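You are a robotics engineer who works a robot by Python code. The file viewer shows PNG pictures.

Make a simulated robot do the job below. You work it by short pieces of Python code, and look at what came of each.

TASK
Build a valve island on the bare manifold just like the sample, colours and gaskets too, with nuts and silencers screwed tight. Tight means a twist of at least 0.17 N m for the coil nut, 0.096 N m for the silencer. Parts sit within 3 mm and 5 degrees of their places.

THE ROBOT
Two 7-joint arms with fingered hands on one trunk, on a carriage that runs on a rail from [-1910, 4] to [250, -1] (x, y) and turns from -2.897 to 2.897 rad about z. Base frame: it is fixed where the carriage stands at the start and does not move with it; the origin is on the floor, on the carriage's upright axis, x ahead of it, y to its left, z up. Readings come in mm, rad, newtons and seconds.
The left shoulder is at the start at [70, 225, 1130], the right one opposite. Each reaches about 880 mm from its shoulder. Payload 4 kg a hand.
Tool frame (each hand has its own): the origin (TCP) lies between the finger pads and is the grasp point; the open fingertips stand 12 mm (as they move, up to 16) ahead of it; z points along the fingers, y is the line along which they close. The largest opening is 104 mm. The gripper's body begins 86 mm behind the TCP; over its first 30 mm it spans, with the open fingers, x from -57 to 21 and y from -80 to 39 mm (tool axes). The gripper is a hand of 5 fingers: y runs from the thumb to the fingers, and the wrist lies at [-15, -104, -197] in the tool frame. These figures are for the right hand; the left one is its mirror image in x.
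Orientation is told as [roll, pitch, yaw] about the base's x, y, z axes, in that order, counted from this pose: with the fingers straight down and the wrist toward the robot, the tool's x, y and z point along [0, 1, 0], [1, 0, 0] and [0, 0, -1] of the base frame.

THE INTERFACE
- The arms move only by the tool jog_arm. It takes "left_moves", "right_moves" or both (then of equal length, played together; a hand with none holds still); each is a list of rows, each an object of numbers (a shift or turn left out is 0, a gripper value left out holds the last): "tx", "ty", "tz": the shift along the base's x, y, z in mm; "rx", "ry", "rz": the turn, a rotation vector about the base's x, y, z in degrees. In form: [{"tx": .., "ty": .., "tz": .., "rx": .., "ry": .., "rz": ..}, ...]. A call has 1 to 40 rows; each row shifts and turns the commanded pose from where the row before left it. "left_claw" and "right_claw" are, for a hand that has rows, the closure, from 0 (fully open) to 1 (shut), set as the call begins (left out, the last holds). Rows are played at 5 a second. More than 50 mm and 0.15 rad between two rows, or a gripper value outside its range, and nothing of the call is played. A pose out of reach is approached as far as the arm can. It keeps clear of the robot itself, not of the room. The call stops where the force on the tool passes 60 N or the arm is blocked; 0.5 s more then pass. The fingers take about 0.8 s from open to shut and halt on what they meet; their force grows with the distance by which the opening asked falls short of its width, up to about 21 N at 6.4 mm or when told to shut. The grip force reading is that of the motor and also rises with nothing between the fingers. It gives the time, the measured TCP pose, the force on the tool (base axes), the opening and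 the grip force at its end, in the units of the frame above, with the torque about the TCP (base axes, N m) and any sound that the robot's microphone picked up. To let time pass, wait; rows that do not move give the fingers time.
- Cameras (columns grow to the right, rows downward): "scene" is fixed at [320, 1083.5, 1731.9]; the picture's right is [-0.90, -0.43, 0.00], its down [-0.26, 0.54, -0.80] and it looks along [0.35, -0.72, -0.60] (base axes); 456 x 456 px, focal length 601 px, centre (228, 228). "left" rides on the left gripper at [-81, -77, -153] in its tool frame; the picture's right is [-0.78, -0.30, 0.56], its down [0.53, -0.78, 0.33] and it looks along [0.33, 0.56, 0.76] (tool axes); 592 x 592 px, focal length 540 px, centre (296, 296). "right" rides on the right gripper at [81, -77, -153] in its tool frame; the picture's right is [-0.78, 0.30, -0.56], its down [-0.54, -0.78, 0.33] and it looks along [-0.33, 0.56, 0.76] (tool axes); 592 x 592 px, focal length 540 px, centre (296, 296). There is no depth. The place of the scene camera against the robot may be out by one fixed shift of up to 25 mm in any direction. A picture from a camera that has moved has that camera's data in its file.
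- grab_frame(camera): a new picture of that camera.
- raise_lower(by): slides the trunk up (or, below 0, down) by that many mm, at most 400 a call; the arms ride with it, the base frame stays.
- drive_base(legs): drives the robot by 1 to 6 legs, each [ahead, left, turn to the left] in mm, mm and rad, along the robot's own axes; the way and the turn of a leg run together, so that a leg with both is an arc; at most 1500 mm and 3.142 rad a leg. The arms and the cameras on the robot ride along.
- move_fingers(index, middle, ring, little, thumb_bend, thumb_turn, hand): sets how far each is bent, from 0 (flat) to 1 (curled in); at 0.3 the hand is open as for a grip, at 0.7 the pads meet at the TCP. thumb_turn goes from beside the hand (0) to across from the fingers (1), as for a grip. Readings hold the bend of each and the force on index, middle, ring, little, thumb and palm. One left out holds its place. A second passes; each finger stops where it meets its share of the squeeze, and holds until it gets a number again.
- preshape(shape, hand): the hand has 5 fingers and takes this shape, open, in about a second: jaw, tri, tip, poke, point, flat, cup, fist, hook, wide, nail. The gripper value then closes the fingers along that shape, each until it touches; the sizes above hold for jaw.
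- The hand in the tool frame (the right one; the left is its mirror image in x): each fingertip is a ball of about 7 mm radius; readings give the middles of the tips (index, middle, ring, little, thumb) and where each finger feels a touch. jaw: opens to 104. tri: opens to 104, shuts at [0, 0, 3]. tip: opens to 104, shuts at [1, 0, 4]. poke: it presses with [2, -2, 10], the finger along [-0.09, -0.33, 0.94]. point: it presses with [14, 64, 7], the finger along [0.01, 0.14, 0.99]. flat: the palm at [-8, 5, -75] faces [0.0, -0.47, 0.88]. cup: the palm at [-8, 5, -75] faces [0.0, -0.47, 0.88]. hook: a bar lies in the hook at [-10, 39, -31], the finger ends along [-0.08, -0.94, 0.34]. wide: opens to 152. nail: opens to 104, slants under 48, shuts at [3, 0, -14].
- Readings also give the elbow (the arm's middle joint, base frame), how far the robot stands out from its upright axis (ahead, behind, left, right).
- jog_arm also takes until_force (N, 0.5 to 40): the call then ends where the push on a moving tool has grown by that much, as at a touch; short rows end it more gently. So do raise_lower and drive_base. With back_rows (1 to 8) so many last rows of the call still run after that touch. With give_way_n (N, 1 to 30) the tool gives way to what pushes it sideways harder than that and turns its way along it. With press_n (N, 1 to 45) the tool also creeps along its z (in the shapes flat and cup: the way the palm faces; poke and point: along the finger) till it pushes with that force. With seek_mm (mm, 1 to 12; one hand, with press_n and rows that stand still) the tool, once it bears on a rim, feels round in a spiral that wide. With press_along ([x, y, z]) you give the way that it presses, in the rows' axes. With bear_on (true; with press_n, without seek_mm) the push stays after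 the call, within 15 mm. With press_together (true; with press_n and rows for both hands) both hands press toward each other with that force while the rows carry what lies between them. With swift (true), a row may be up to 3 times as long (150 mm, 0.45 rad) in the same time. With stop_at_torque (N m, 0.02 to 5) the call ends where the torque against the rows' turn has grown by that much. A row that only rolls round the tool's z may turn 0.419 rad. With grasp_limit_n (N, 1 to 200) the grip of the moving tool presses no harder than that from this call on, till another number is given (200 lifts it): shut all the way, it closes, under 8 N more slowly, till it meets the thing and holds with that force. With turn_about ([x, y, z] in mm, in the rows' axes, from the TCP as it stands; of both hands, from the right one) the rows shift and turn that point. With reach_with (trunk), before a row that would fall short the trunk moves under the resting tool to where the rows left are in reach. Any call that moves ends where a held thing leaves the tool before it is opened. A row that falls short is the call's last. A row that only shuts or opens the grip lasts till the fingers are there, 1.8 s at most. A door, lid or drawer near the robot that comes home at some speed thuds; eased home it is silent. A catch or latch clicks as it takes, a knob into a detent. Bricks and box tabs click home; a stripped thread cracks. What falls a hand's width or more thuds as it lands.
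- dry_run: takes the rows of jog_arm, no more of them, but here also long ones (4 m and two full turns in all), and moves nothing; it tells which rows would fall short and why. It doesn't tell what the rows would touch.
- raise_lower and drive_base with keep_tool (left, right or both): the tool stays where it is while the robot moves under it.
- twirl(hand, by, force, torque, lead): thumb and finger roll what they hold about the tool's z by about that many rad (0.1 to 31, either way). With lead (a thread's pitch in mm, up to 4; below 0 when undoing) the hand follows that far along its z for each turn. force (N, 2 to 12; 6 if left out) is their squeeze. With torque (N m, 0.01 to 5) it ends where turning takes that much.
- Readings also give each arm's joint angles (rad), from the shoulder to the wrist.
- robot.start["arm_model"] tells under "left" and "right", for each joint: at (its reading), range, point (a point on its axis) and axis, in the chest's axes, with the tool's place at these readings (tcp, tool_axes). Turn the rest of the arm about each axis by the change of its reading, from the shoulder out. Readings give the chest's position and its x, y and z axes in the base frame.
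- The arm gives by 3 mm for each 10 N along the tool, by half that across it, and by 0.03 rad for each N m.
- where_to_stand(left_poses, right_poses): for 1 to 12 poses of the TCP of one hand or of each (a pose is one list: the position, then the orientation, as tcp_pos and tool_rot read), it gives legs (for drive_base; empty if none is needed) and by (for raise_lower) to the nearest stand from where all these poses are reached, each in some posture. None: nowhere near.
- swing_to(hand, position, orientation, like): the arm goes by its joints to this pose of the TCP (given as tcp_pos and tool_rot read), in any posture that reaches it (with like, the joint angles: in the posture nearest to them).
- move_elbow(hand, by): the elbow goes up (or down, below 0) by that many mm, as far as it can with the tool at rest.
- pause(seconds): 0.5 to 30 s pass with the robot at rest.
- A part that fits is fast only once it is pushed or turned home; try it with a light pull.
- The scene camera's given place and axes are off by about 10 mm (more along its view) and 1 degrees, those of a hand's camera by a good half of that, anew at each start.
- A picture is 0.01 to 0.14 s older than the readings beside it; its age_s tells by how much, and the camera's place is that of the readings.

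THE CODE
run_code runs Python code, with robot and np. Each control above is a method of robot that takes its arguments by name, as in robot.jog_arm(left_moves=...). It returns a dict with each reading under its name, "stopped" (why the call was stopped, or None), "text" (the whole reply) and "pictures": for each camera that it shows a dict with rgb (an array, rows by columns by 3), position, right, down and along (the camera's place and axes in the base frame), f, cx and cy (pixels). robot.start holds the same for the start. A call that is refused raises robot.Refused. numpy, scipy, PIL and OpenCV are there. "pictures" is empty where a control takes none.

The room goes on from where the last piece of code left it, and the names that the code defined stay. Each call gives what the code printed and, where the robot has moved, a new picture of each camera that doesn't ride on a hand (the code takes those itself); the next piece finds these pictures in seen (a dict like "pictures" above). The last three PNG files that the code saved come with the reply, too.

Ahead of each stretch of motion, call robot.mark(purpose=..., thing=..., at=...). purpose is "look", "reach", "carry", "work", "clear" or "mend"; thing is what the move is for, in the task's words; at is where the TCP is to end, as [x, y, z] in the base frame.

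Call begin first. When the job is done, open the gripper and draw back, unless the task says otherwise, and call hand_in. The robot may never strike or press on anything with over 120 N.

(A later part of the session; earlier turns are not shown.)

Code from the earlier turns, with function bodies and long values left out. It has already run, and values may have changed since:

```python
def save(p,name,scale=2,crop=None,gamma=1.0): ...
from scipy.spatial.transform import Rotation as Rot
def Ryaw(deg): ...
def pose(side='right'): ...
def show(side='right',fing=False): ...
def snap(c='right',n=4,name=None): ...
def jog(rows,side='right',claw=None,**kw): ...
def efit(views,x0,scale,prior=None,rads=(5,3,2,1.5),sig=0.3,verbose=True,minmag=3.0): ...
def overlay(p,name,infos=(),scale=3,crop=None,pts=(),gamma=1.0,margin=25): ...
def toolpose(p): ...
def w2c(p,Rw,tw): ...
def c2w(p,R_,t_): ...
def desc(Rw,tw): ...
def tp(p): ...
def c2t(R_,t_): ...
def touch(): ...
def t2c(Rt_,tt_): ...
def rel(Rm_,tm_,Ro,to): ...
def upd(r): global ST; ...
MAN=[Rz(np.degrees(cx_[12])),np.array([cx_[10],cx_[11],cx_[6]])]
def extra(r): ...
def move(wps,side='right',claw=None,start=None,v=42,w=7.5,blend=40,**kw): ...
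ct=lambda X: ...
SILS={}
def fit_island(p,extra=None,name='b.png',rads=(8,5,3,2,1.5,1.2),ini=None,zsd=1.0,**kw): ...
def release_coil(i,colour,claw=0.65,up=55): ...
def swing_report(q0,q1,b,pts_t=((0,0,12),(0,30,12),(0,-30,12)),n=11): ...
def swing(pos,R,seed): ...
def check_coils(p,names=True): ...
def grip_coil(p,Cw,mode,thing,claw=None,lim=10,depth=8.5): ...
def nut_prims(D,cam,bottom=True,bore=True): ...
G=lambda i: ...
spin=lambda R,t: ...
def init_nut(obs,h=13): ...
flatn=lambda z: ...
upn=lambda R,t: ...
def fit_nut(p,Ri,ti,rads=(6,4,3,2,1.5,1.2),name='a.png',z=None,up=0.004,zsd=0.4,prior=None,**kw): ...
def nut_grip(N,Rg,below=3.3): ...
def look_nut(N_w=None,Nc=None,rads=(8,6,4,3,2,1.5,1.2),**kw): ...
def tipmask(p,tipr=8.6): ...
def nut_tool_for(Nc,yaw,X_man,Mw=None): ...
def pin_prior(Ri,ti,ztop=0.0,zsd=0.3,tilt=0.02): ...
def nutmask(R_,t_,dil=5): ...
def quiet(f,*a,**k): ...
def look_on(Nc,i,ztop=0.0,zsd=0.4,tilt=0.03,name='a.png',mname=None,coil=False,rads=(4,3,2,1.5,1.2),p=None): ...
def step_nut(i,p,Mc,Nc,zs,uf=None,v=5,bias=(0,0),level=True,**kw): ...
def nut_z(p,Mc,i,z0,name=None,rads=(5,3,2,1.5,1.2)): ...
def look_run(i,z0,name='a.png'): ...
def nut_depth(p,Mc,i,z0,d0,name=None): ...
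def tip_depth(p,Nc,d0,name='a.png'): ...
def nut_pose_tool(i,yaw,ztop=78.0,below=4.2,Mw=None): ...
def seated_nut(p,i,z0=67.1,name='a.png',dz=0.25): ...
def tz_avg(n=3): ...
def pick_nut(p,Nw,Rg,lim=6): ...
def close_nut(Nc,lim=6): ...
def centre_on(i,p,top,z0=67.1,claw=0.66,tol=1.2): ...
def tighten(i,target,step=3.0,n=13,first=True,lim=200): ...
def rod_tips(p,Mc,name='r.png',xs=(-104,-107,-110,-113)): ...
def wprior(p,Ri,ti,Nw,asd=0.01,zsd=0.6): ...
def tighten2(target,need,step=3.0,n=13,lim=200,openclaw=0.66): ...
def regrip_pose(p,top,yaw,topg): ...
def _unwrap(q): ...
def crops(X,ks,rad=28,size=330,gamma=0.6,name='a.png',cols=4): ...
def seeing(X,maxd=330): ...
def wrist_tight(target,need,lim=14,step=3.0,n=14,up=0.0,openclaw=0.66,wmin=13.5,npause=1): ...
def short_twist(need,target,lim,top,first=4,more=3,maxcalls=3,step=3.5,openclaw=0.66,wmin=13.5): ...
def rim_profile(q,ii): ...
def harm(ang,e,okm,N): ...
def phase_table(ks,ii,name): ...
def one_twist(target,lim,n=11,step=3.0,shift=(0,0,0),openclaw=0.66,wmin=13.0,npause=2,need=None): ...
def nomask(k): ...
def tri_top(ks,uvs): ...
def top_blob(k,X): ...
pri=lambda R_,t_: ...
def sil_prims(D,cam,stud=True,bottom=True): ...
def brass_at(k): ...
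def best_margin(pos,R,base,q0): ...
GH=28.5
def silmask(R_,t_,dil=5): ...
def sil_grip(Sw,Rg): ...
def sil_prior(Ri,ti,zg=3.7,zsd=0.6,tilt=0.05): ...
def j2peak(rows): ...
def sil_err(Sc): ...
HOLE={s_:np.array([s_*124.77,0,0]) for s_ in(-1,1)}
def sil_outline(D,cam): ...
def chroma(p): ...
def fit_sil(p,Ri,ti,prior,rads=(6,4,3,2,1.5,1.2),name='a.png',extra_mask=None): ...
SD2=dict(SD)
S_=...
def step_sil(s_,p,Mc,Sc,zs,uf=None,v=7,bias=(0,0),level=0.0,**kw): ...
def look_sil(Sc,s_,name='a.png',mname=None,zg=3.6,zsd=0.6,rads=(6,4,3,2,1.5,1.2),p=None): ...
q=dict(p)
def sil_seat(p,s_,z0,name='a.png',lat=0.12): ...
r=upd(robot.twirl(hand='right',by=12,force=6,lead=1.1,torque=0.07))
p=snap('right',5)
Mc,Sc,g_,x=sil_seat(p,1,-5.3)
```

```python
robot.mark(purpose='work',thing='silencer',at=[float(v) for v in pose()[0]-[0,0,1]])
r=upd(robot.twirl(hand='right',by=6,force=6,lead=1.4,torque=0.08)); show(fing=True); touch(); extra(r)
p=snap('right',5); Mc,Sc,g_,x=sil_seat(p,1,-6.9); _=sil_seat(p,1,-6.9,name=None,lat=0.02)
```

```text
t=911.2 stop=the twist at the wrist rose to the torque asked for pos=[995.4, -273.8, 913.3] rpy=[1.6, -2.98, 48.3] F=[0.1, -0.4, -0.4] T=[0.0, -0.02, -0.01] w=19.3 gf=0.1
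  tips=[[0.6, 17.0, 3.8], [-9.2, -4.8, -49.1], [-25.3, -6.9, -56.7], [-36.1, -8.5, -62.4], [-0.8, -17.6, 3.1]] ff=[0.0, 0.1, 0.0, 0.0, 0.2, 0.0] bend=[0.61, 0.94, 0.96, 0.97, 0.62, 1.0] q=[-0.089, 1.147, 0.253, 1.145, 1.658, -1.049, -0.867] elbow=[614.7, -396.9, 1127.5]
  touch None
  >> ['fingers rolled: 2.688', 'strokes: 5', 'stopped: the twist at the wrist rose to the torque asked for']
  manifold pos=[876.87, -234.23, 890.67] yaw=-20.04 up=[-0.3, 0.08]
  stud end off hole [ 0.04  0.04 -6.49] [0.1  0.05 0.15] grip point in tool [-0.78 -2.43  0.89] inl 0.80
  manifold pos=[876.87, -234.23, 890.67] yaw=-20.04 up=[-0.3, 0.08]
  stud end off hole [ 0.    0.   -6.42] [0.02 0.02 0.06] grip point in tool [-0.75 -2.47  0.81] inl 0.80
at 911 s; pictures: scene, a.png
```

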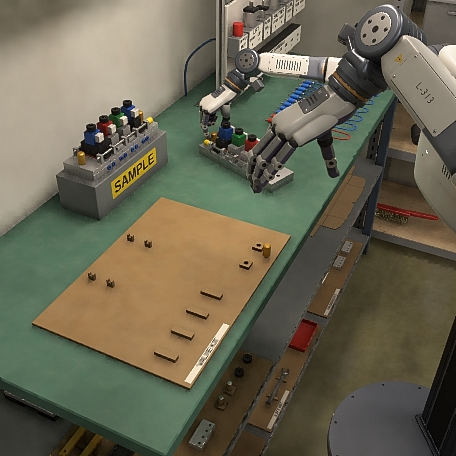

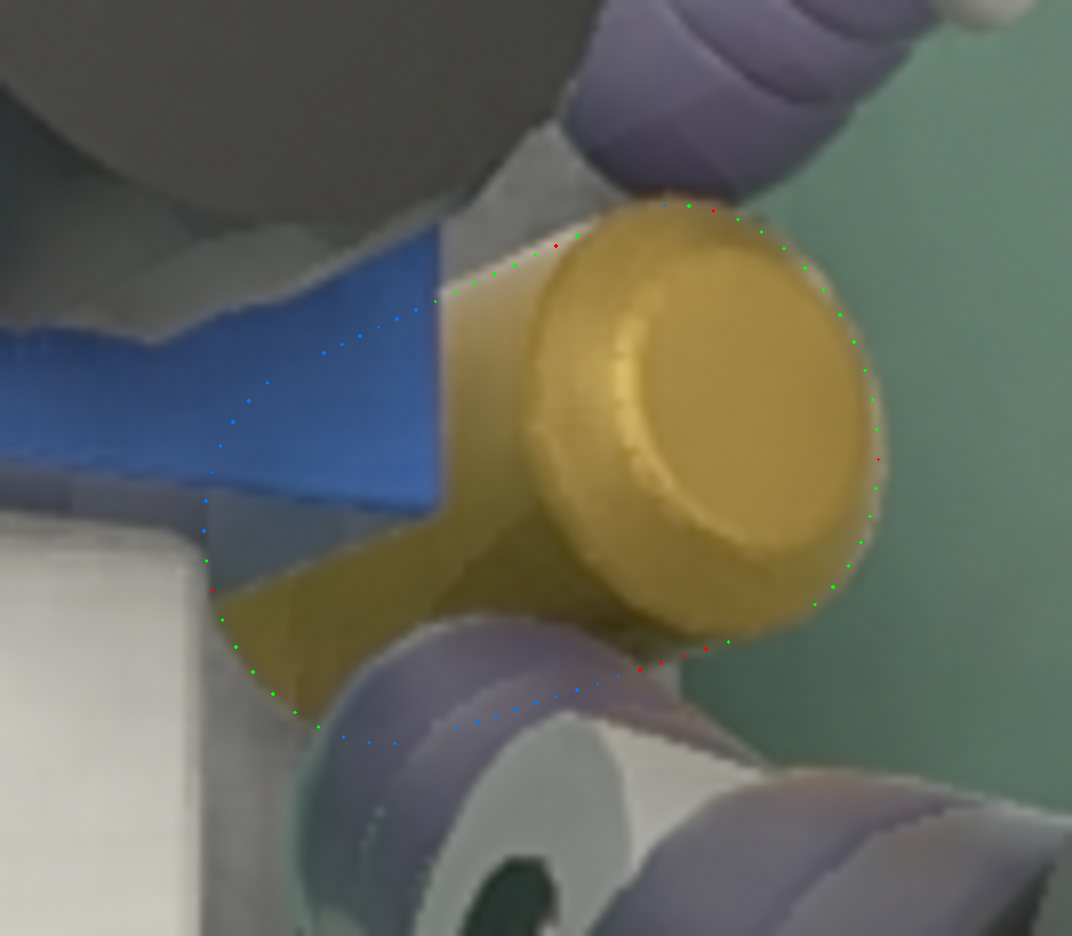

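```python
SILS[1]=0.08
GT=np.array([0.4,-0.9,3.0])
pg,Rg=regrip_pose(p,g_,84,GT); print(pg,pose()[0])
assert np.linalg.norm(pg-pose()[0])<6
robot.mark(purpose='work',thing='silencer',at=[float(v) for v in pg])
move([(pg,Rg)],start=tp(p),v=10,w=8,blend=2,claw=0.72); touch()
p=snap('right',5); Mc,Sc,g_,x=sil_seat(p,1,-6.5); save(p,'b.png')
```

```text
[ 994.52 -276.08  916.35] [ 995.4 -273.8  913.3]
t=912.8 stop=None pos=[995.6, -277.1, 917.6] rpy=[0.11, 0.0, 84.28] F=[0.5, -0.4, -0.9] T=[-0.01, -0.01, 0.01] w=29.8 gf=0.1
   q [0.546, 1.093, -0.12, 0.682, 1.602, -1.543, -1.593] elbow [682.5, -332.3, 1138.9] miss [ 1.08 -1.02  1.25]
  touch None
  manifold pos=[878.08, -234.31, 891.22] yaw=-20.12 up=[-0.02, -0.08]
  stud end off hole [ 0.19 -0.01 -6.41] [0.06 0.08 0.15] grip point in tool [ 0.15 -0.94  4.47] inl 0.85
at 913 s; pictures: scene, a.png, b.png
```

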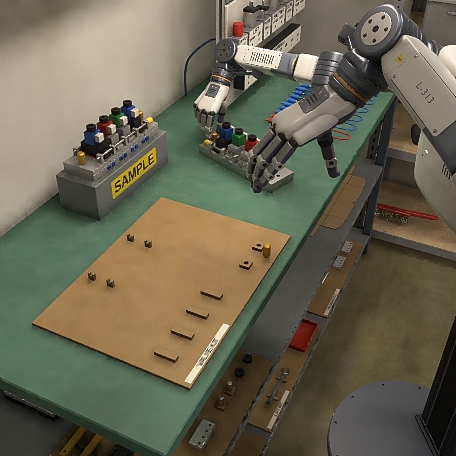

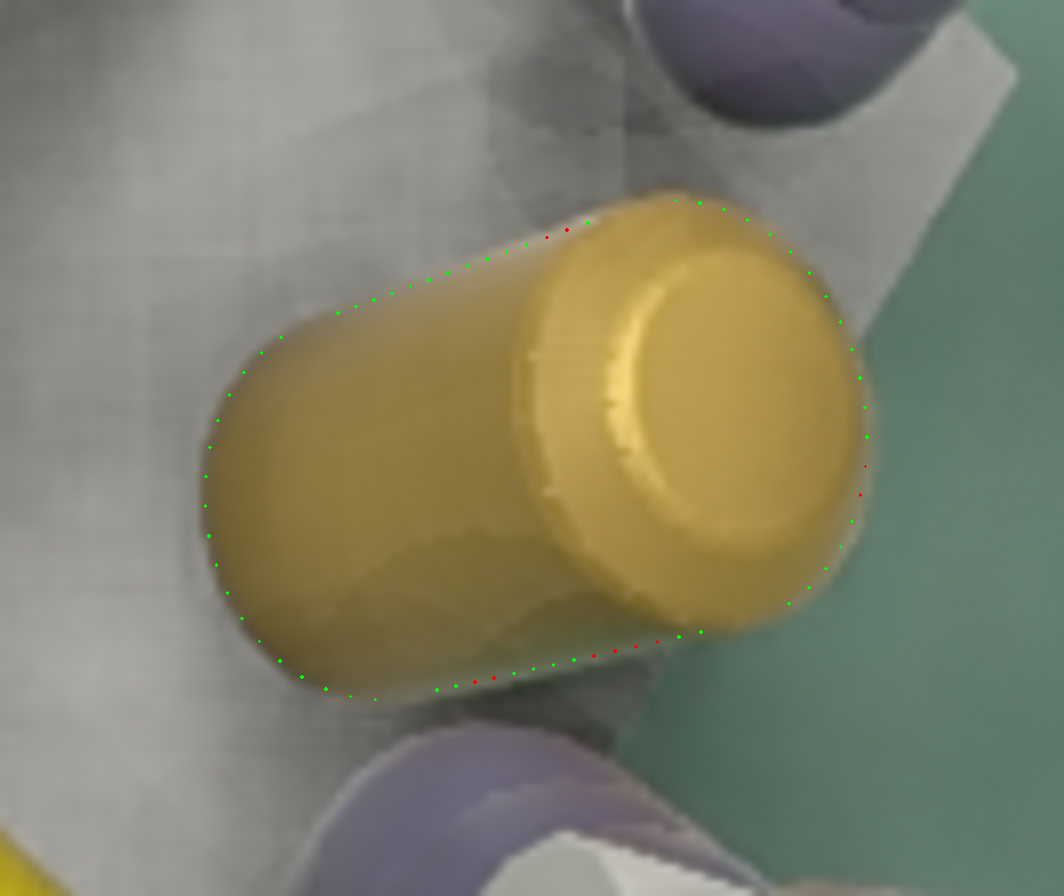

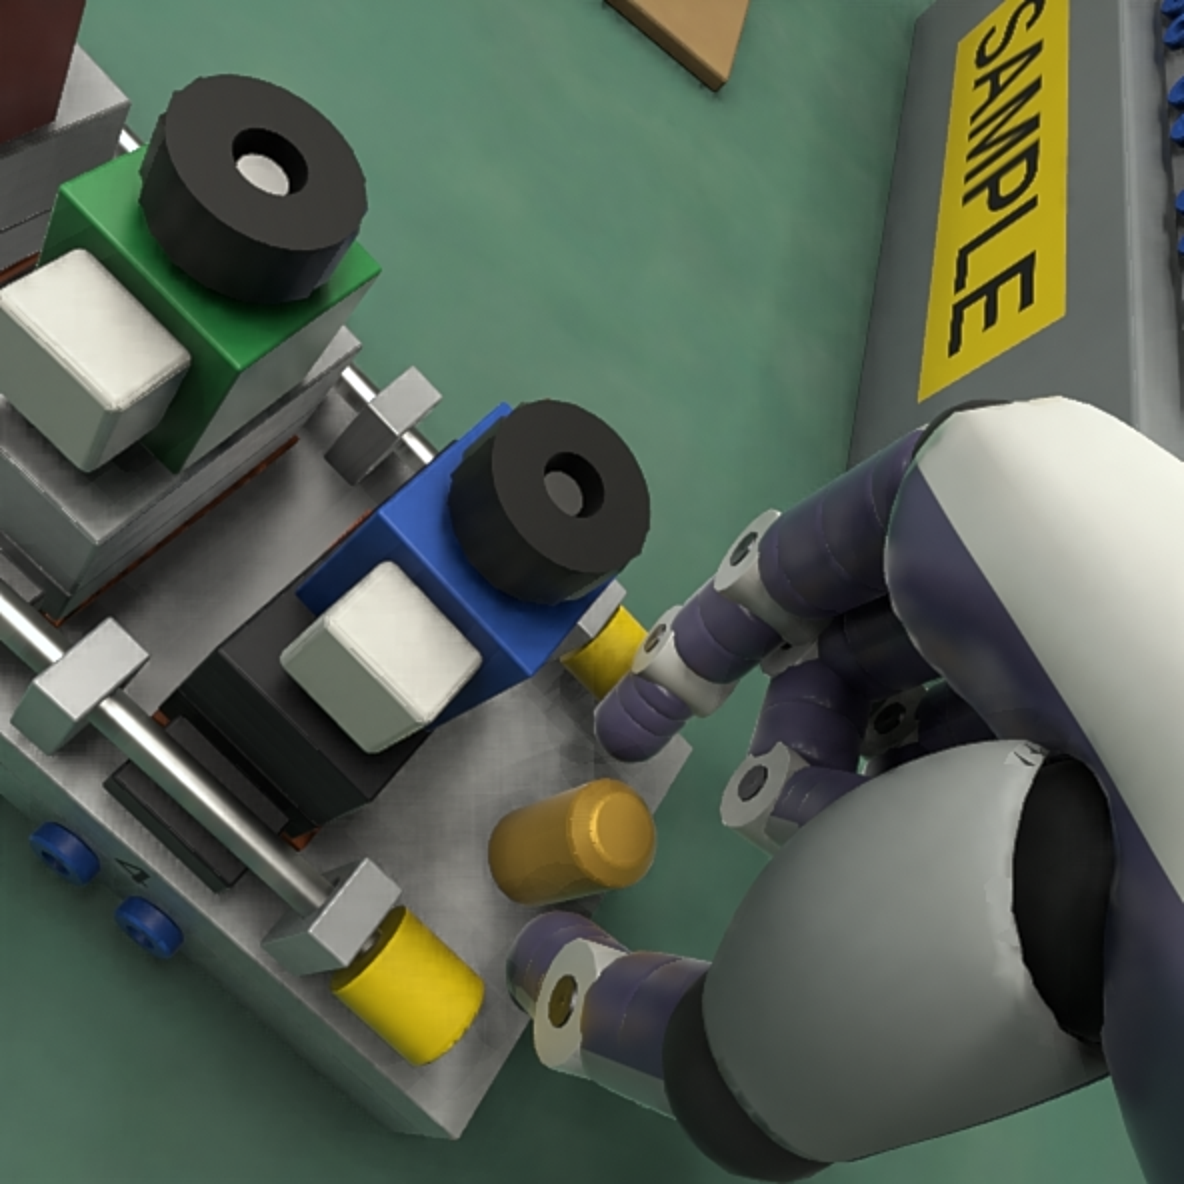

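```python
d=toolpose(p)[0]@(g_-GT)*np.array([0.6,0.6,1.0])
r=jog([dict(tx=float(d[0]),ty=float(d[1]),tz=float(d[2])),{}]); show()
p=snap('right',5); Mc,Sc,g_,x=sil_seat(p,1,-6.5,name=None)
if np.abs((g_-GT)[:2]).max()<1.25 and abs((g_-GT)[2])<1.4:
    r=jog([{}]*3,claw=1.0,grasp_limit_n=6); show(fing=True); touch()
    p=snap('right',5); Mc,Sc,g_,x=sil_seat(p,1,-6.5)
```

```text
t=913.3 stop=None pos=[994.5, -275.9, 914.6] rpy=[0.11, 0.0, 84.17] F=[-0.6, 0.0, 0.8] T=[0.0, -0.03, 0.01] w=29.8 gf=0.0
  manifold pos=[877.79, -233.78, 890.69] yaw=-20.13 up=[-0.12, -0.08]
  stud end off hole [ 0.19 -0.   -6.38] [0.06 0.08 0.15] grip point in tool [ 0.2  -1.17  2.13] inl 0.91
t=915.3 stop=None pos=[995.5, -275.3, 915.4] rpy=[0.11, 0.0, 84.17] F=[-0.4, 2.1, -0.1] T=[0.02, 0.0, 0.0] w=11.8 gf=6.1
  tips=[[1.3, 11.7, 3.6], [-8.2, -4.3, -55.5], [-24.7, -7.4, -62.9], [-35.7, -6.9, -68.0], [0.8, -16.6, 3.4]] ff=[6.6, 0.0, 0.0, 0.1, 4.8, 0.1] bend=[0.65, 0.98, 1.0, 1.0, 0.64, 1.0] q=[0.546, 1.091, -0.12, 0.677, 1.6, -1.539, -1.597] elbow=[684.0, -334.0, 1140.1]
  touch [[-0.2, 8.3, 4.2], None, None, None, [0.5, -10.4, 2.9]]
  manifold pos=[877.46, -233.81, 891.41] yaw=-20.12 up=[-0.09, -0.11]
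  stud end off hole [ 0.2  -0.13 -6.32] [0.06 0.08 0.15] grip point in tool [ 0.45 -1.94  2.11] inl 0.92
at 915 s; pictures: scene, a.png
```

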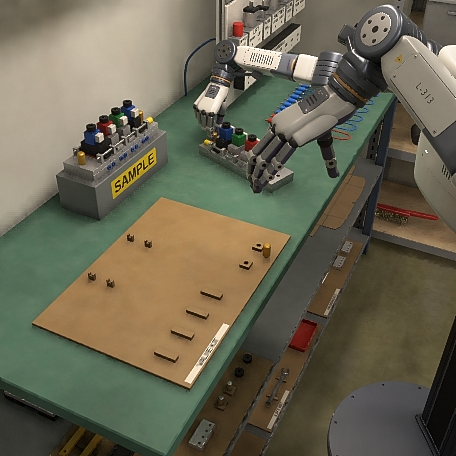

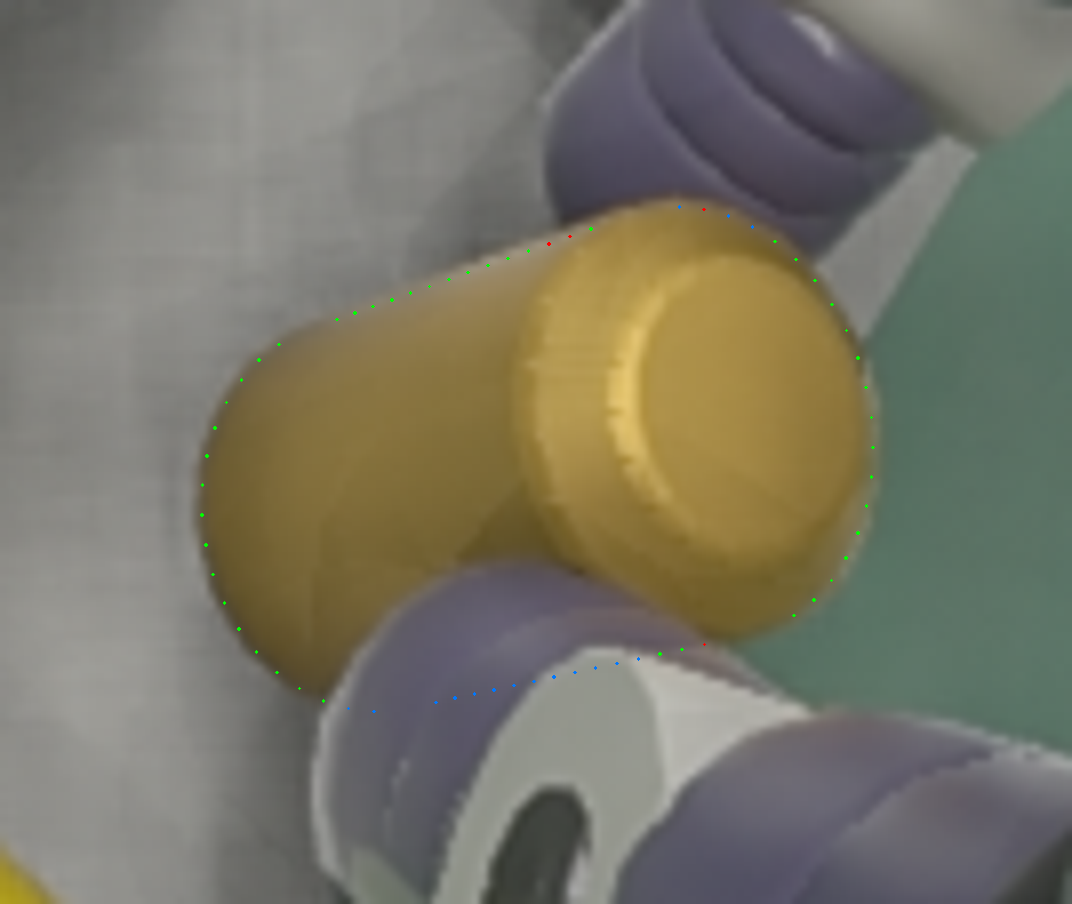

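```python
v=one_twist(0.125,14,n=13,shift=(0,-0.4,0),openclaw=0.73,wmin=8,npause=2)
p=snap('right',5); Mc,Sc,g_,x=sil_seat(p,1,-6.5); save(p,'b.png')
```

```text
t=918.3 stop=stopped in row 9 (right hand): the torque grew by the amount asked; the commanded pose is now the measured one pos=[994.6, -276.3, 914.8] rpy=[0.17, -0.29, 61.76] F=[2.5, 1.1, 1.2] T=[0.04, -0.01, 0.05] w=10.6 gf=13.8
  tips=[[3.9, 11.3, 5.1], [-8.3, -2.8, -58.0], [-24.9, -4.7, -64.6], [-37.5, -6.3, -70.2], [2.6, -13.8, 2.6]] ff=[13.8, 0.0, 0.0, 0.1, 11.5, 0.0] bend=[0.65, 1.0, 1.0, 1.0, 0.64, 1.0] q=[0.115, 1.166, 0.089, 1.012, 1.702, -1.211, -1.131] elbow=[640.2, -383.3, 1134.2]
  touch [[1.7, 8.1, 5.1], None, None, None, [1.2, -9.1, 2.6]]
  F [4.14, 0.29, 1.08] w 10.7 tips [7.9, 9.9, 5.3] [2.8, -14.6, 2.4]
  F [3.52, 0.11, 0.8] w 10.7 tips [7.4, 11.7, 4.3] [2.8, -14.6, 2.4]
  Tz [0.05, -0.01, 0.02] mean 0.020
t=921.9 stop=None pos=[996.1, -276.5, 913.9] rpy=[0.4, -0.17, 61.82] F=[0.4, -0.1, -1.4] T=[0.01, 0.02, 0.01] w=28.3 gf=0.0
  touch None
  manifold pos=[877.27, -234.89, 890.9] yaw=-19.98 up=[-0.02, -0.1]
  stud end off hole [ 0.19  0.02 -6.55] [0.08 0.05 0.15] grip point in tool [ 0.67 -1.    1.99] inl 0.94
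at 922 s; pictures: scene, a.png, b.png
```

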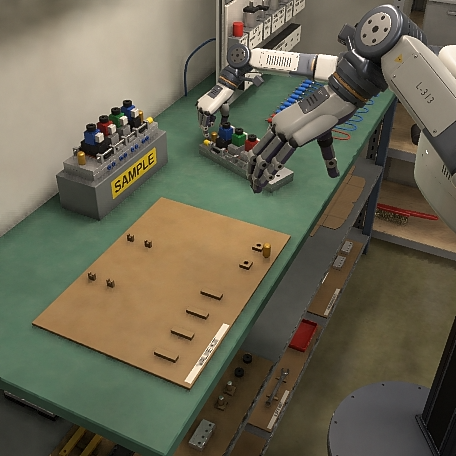

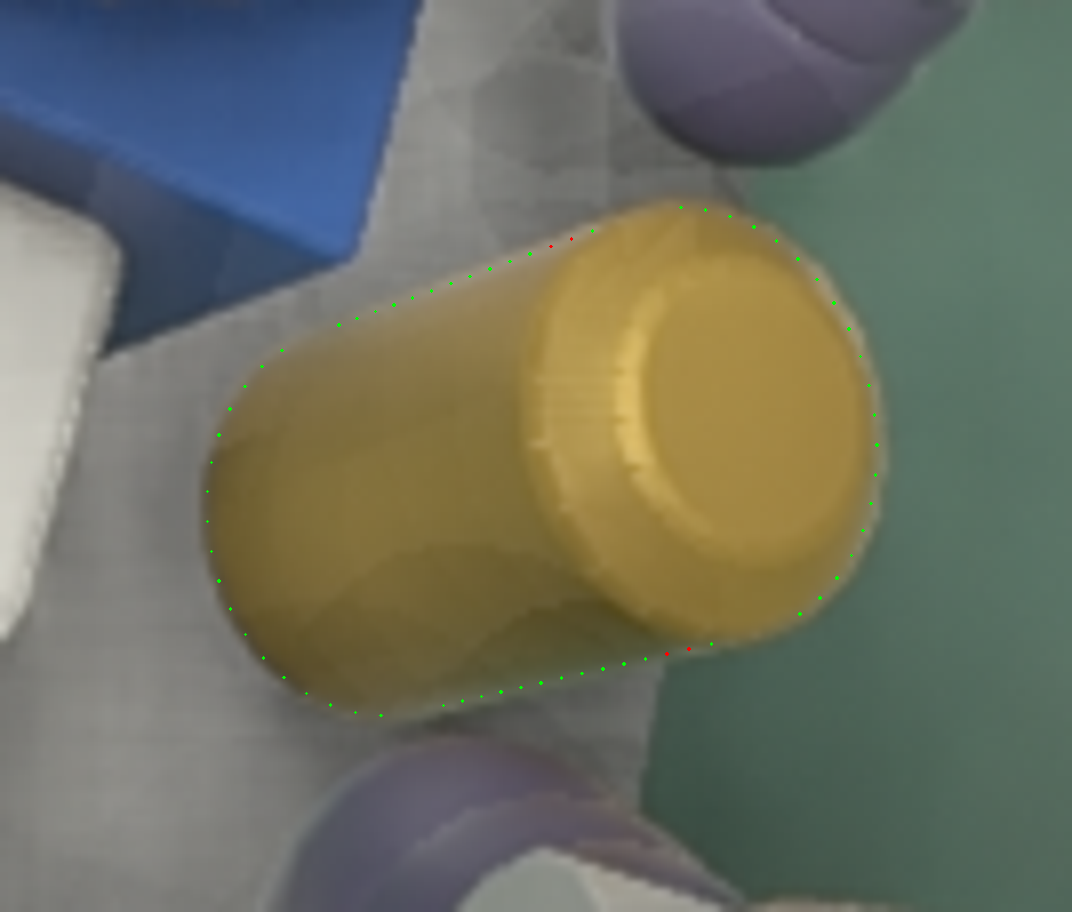

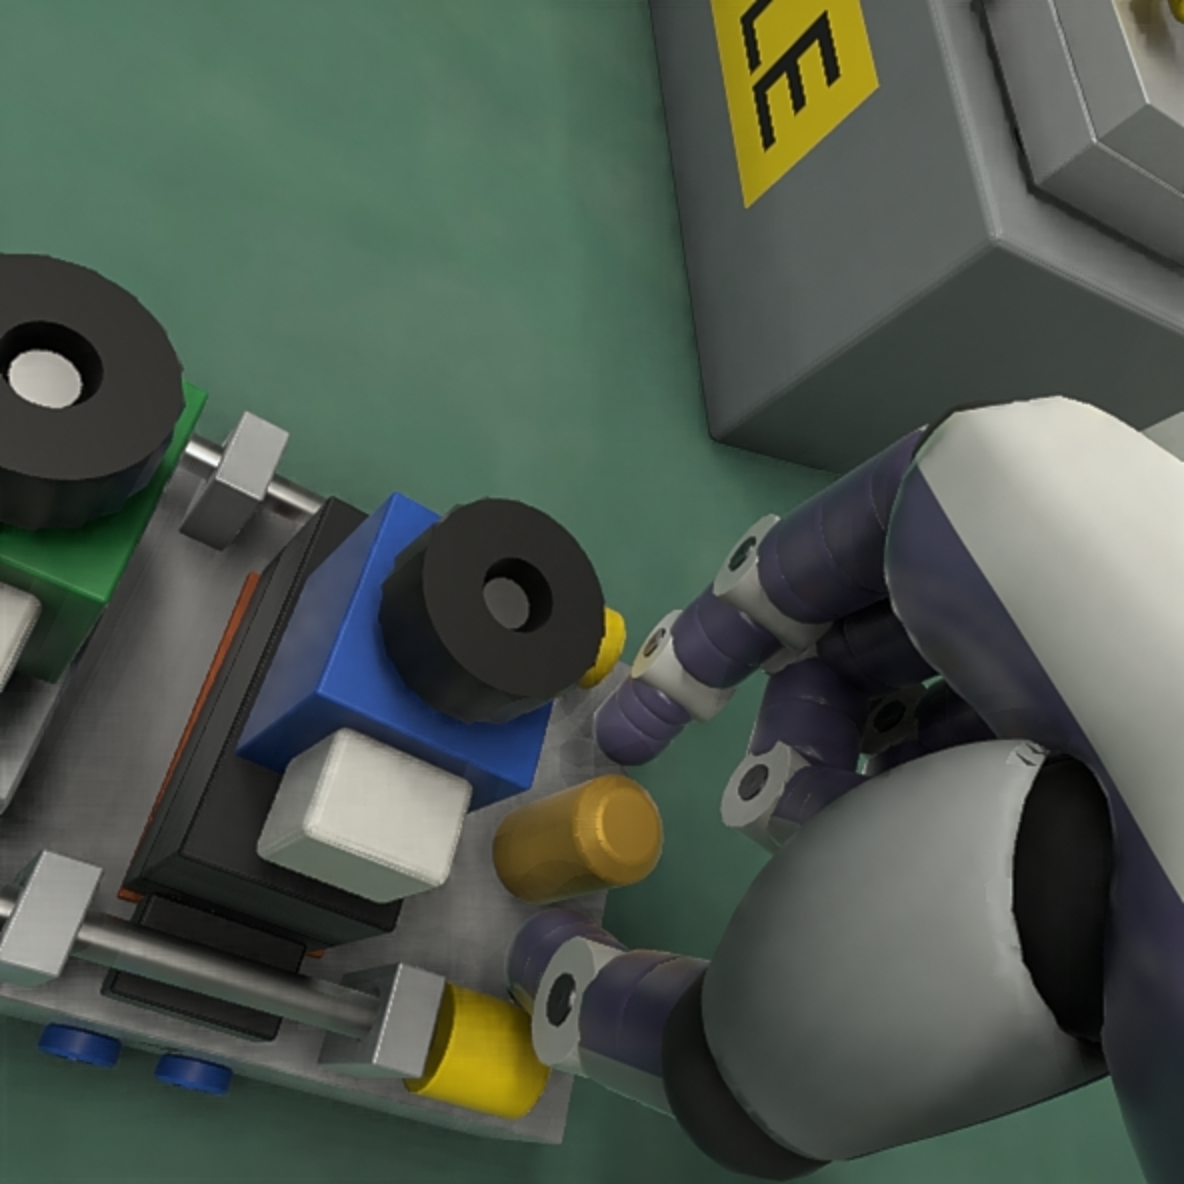

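```python
GT=np.array([1.3,-0.9,2.4])
pg,Rg=regrip_pose(p,g_,84,GT); assert np.linalg.norm(pg-pose()[0])<5
robot.mark(purpose='work',thing='silencer',at=[float(v) for v in pg])
move([(pg,Rg)],start=tp(p),v=10,w=8,blend=2); touch()
p=snap('right',5); Mc,Sc,g_,x=sil_seat(p,1,-6.5,name=None)
if np.abs(g_-GT).max()>1.0:
    d=toolpose(p)[0]@(g_-GT)*0.8
    r=jog([dict(tx=float(d[0]),ty=float(d[1]),tz=float(d[2])),{}]); show()
    p=snap('right',5); Mc,Sc,g_,x=sil_seat(p,1,-6.5,name=None)
if np.abs(g_-GT).max()<1.3:
    r=jog([{}]*3,claw=1.0,grasp_limit_n=6); show(fing=True); touch()
    p=snap('right',5); Mc,Sc,g_,x=sil_seat(p,1,-6.5)
```

```text
t=923.1 stop=None pos=[994.8, -275.5, 915.5] rpy=[0.0, -0.34, 84.28] F=[-0.4, 0.6, -0.6] T=[0.0, 0.0, 0.03] w=28.3 gf=0.3
   q [0.529, 1.098, -0.126, 0.693, 1.625, -1.531, -1.592] elbow [683.1, -335.1, 1136.8] miss [-1.29  1.35  0.3 ]
  touch None
  manifold pos=[877.59, -234.36, 891.28] yaw=-20.05 up=[-0.04, -0.1]
  stud end off hole [ 0.15 -0.11 -6.22] [0.06 0.08 0.15] grip point in tool [-0.69 -2.06  2.28] inl 0.83
t=923.6 stop=None pos=[995.8, -276.3, 915.1] rpy=[0.0, -0.17, 84.11] F=[-0.2, 0.5, -0.5] T=[0.0, -0.03, 0.01] w=28.3 gf=0.2
  manifold pos=[878.09, -235.17, 891.03] yaw=-20.14 up=[-0.13, -0.04]
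  stud end off hole [ 0.17 -0.04 -6.36] [0.06 0.08 0.15] grip point in tool [ 0.41 -1.6   2.28] inl 0.79
t=925.4 stop=None pos=[996.1, -276.1, 915.3] rpy=[0.0, -0.29, 84.11] F=[0.3, 1.1, -0.7] T=[0.01, 0.02, 0.0] w=10.8 gf=5.9
  tips=[[0.8, 12.9, 3.8], [-9.5, -2.7, -54.7], [-24.9, -7.2, -61.9], [-36.2, -7.4, -67.3], [-0.4, -15.5, 3.5]] ff=[6.8, 0.1, 0.1, 0.0, 5.6, 0.1] bend=[0.65, 0.98, 1.0, 1.0, 0.65, 1.0] q=[0.545, 1.096, -0.133, 0.679, 1.618, -1.534, -1.597] elbow=[683.5, -333.3, 1136.4]
  touch [[1.0, 7.6, 4.4], None, None, None, [-0.4, -9.9, 3.0]]
  manifold pos=[878.1, -235.13, 891.11] yaw=-20.10 up=[-0.14, -0.15]
  stud end off hole [ 0.2  -0.1  -6.36] [0.06 0.08 0.15] grip point in tool [ 0.63 -1.95  2.5 ] inl 0.91
at 925 s; pictures: scene, a.png
```

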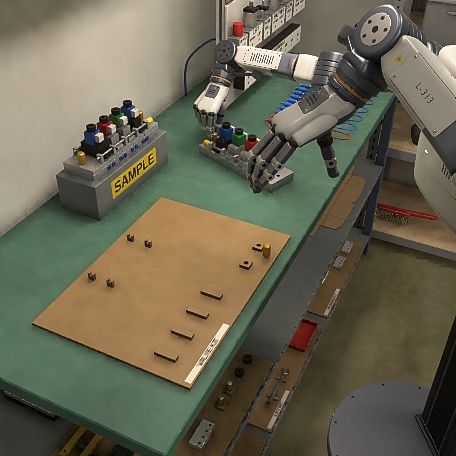

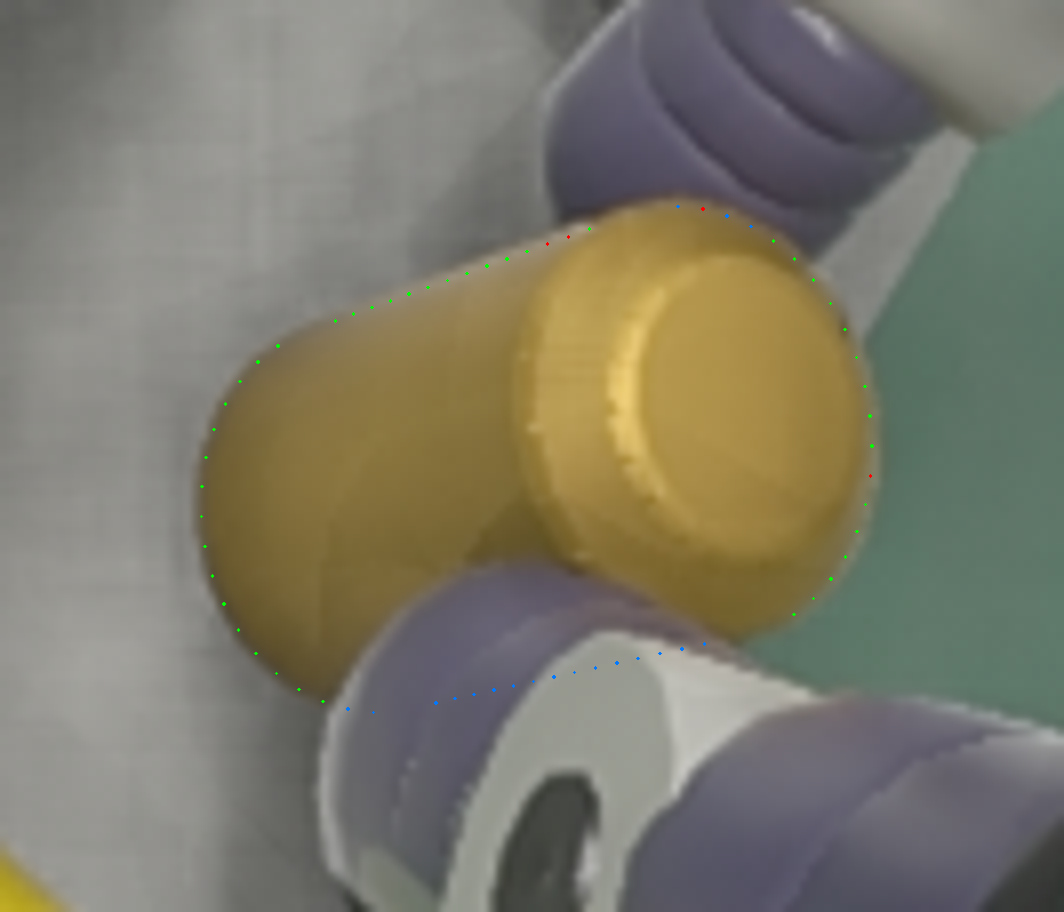

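```python
v=one_twist(0.12,12,n=16,step=2.0,shift=(0,-0.3,0),openclaw=0.73,wmin=7,npause=2)
p=snap('right',5); Mc,Sc,g_,x=sil_seat(p,1,-6.5); save(p,'b.png')
```

```text
t=928.1 stop=stopped in row 9 (right hand): the torque grew by the amount asked; the commanded pose is now the measured one pos=[995.1, -275.8, 914.9] rpy=[0.23, -0.11, 70.76] F=[-0.2, 1.2, -0.2] T=[0.02, -0.01, 0.16] w=10.3 gf=12.2
  tips=[[1.2, 11.3, 3.7], [-9.4, -2.0, -59.0], [-25.7, -4.2, -65.5], [-37.0, -5.0, -70.0], [-2.3, -14.8, 2.1]] ff=[14.6, 0.0, 0.0, 0.0, 13.4, 0.1] bend=[0.66, 1.0, 1.0, 1.0, 0.64, 1.0] q=[0.278, 1.14, 0.01, 0.895, 1.682, -1.344, -1.311] elbow=[653.9, -363.7, 1131.1]
  touch [[0.6, 8.8, 3.5], None, None, None, [-0.9, -10.6, 3.1]]
  F [0.61, 0.64, 0.06] w 10.3 tips [1.2, 11.3, 3.7] [-2.3, -14.8, 2.1]
  F [1.11, 0.18, 0.34] w 9.8 tips [1.5, 10.7, 3.9] [-2.3, -14.8, 2.1]
  Tz [0.16, 0.12, 0.1] mean 0.127
t=930.7 stop=None pos=[996.0, -276.8, 914.5] rpy=[0.17, -0.11, 70.47] F=[-0.1, 0.7, -0.5] T=[0.01, 0.01, -0.01] w=27.1 gf=0.1
  touch None
  manifold pos=[878.34, -235.34, 890.94] yaw=-20.01 up=[-0.0, -0.25]
  stud end off hole [ 0.12 -0.08 -6.18] [0.07 0.06 0.14] grip point in tool [-0.59 -2.    2.18] inl 0.88
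at 931 s; pictures: scene, a.png, b.png
```

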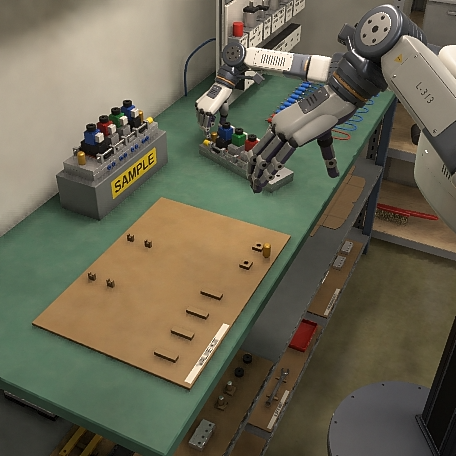

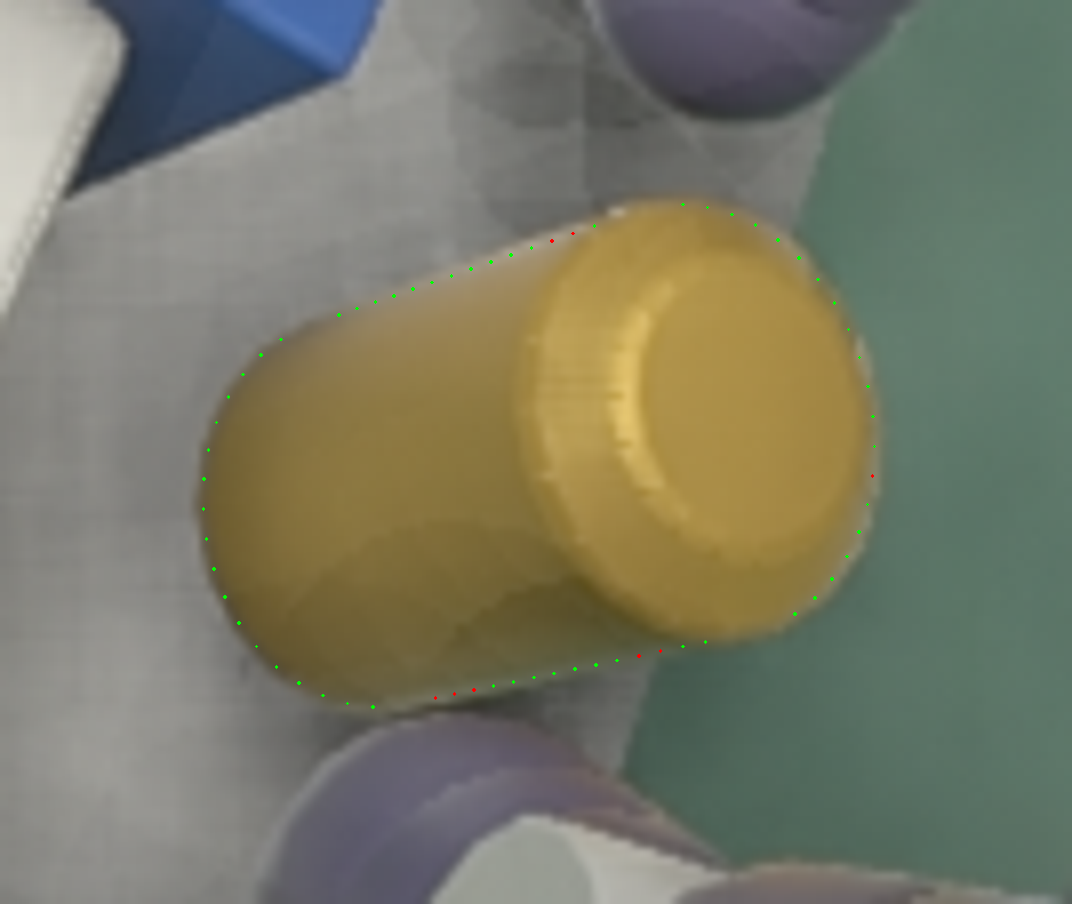

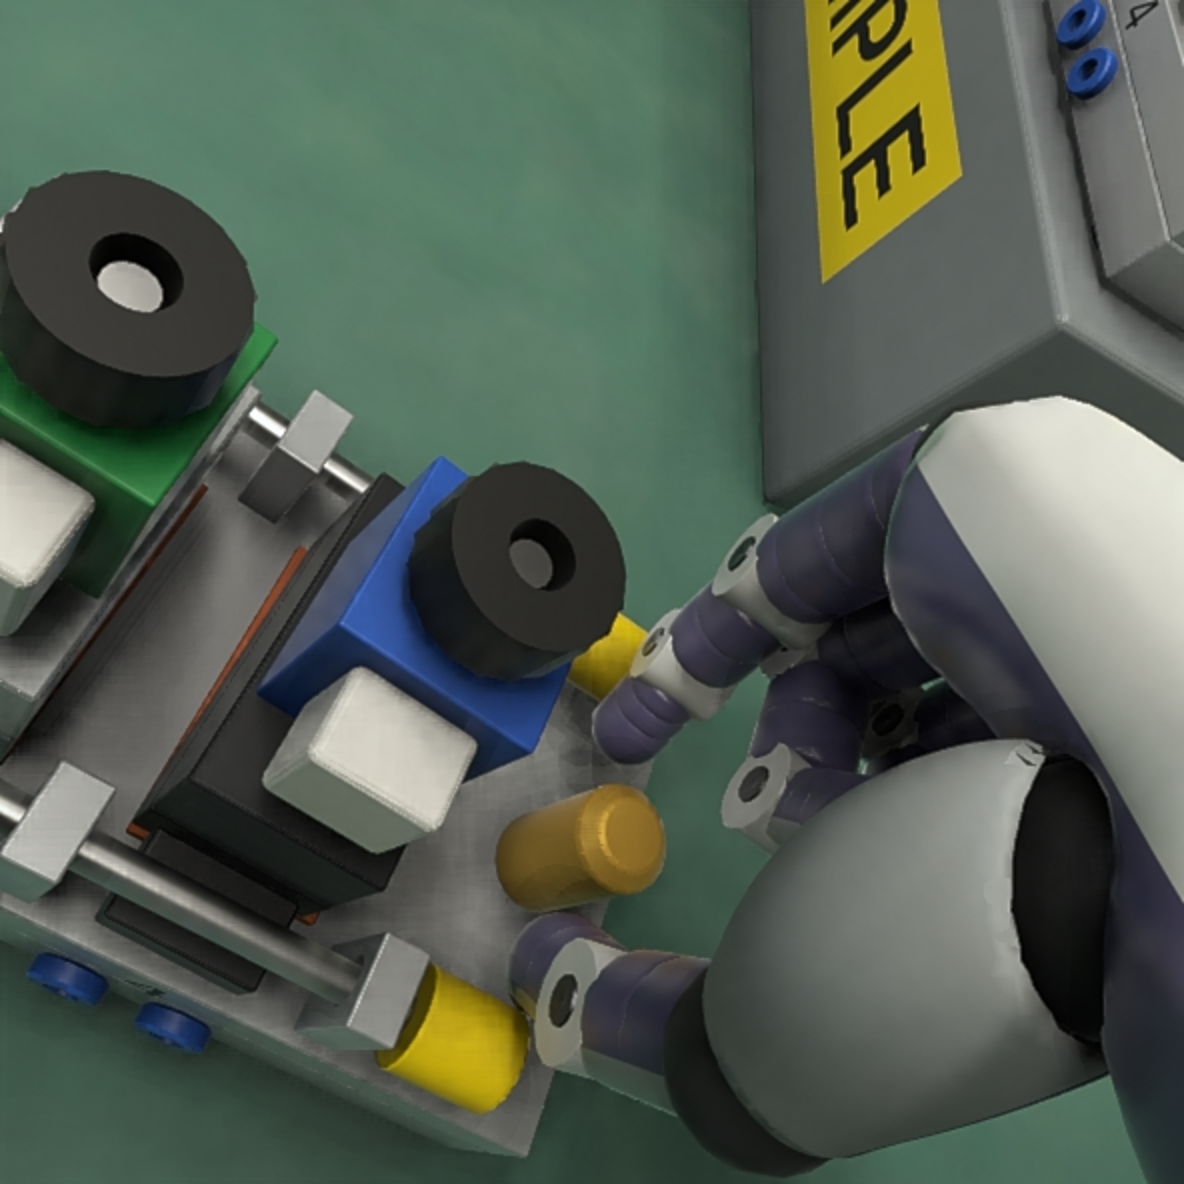

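```python
SILS[1]=0.127
Rmw,tmw=c2w(p,*Mc); Rk=Ryaw(70.0)
def man_tool(X): return Rmw@np.array(X,float)+tmw-Rk@np.array([0.2,-0.9,3.4])
a1=man_tool([133.5,0,19.5]); a2=man_tool([135,0,15.3])
robot.mark(purpose='reach',thing='tie rod knobs',at=[float(v) for v in a2])
move([(a1,Rk)],start=tp(p),v=6,w=3,blend=2); touch()
p=snap('right',3); p['mask']=tipmask(p); Mc=quiet(fit_island,p,None,name=None,valves=(),coils=False,zsd=0.8)
pin=rel(*Mc,*t2c(np.eye(3),np.array([0.2,-0.9,3.4])))[1]; print('pinch in manifold',pin.round(2))
```

```text
t=931.7 stop=None pos=[1004.9, -279.8, 912.6] rpy=[0.17, -0.23, 70.47] F=[0.0, 0.7, 0.4] T=[-0.02, -0.01, -0.01] w=27.1 gf=0.1
   q [0.382, 1.119, -0.038, 0.803, 1.648, -1.37, -1.354] elbow [667.2, -353.6, 1133.1] miss [ 0.63  0.54 -1.05]
  touch None
pinch in manifold [135.05   0.58  19.58]
at 932 s; pictures: scene
```

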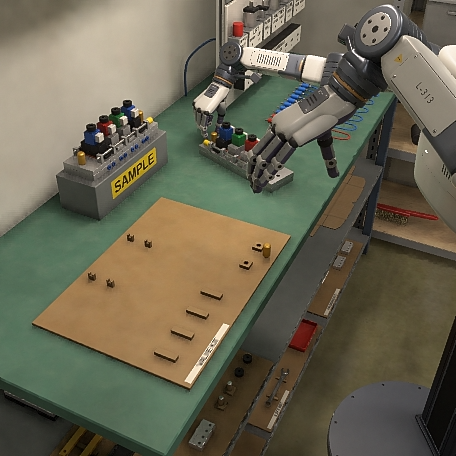

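```python
Rmw,tmw=c2w(p,*Mc); a2=man_tool([134.5,0,15.3])
move([(a2,Rk)],start=tp(p),v=2,w=3,blend=1,claw=0.452); show(fing=True); touch()
p=snap('right',4); p['mask']=tipmask(p); Mc=quiet(fit_island,p,None,name=None,valves=(),coils=False,zsd=0.8)
def tips_man(p,Mc): return [rel(*Mc,*t2c(np.eye(3),np.array(p['tips'][k])+[0.2,-0.5,0]))[1].round(1) for k in (0,4)]
print(tips_man(p,Mc)); save(p,'b.png')
```

```text
t=932.6 stop=None pos=[1003.9, -280.4, 909.4] rpy=[-0.06, 0.11, 69.96] F=[0.3, -1.0, 0.6] T=[0.0, 0.0, 0.01] w=55.3 gf=0.1
   q [0.354, 1.121, -0.028, 0.822, 1.648, -1.349, -1.342] elbow [663.8, -352.0, 1130.5] miss [-0.47 -0.57  0.49]
t=932.6 stop=None pos=[1003.9, -280.4, 909.4] rpy=[-0.06, 0.11, 69.96] F=[0.3, -1.0, 0.6] T=[0.0, 0.0, 0.01] w=55.3 gf=0.1
  tips=[[-0.3, 35.0, 3.7], [-9.3, -3.6, -46.8], [-23.9, -6.7, -55.5], [-36.1, -7.8, -62.5], [0.0, -37.2, 2.8]] ff=[0.0, 0.0, 0.0, 0.1, 0.1, 0.0] bend=[0.48, 0.93, 0.95, 0.96, 0.49, 1.0] q=[0.354, 1.121, -0.028, 0.822, 1.648, -1.349, -1.342] elbow=[663.8, -352.0, 1130.5]
  touch None
[array([134.4,  35.1,  14.9]), array([133.9, -37.1,  16.3])]
at 933 s; pictures: scene, b.png
```

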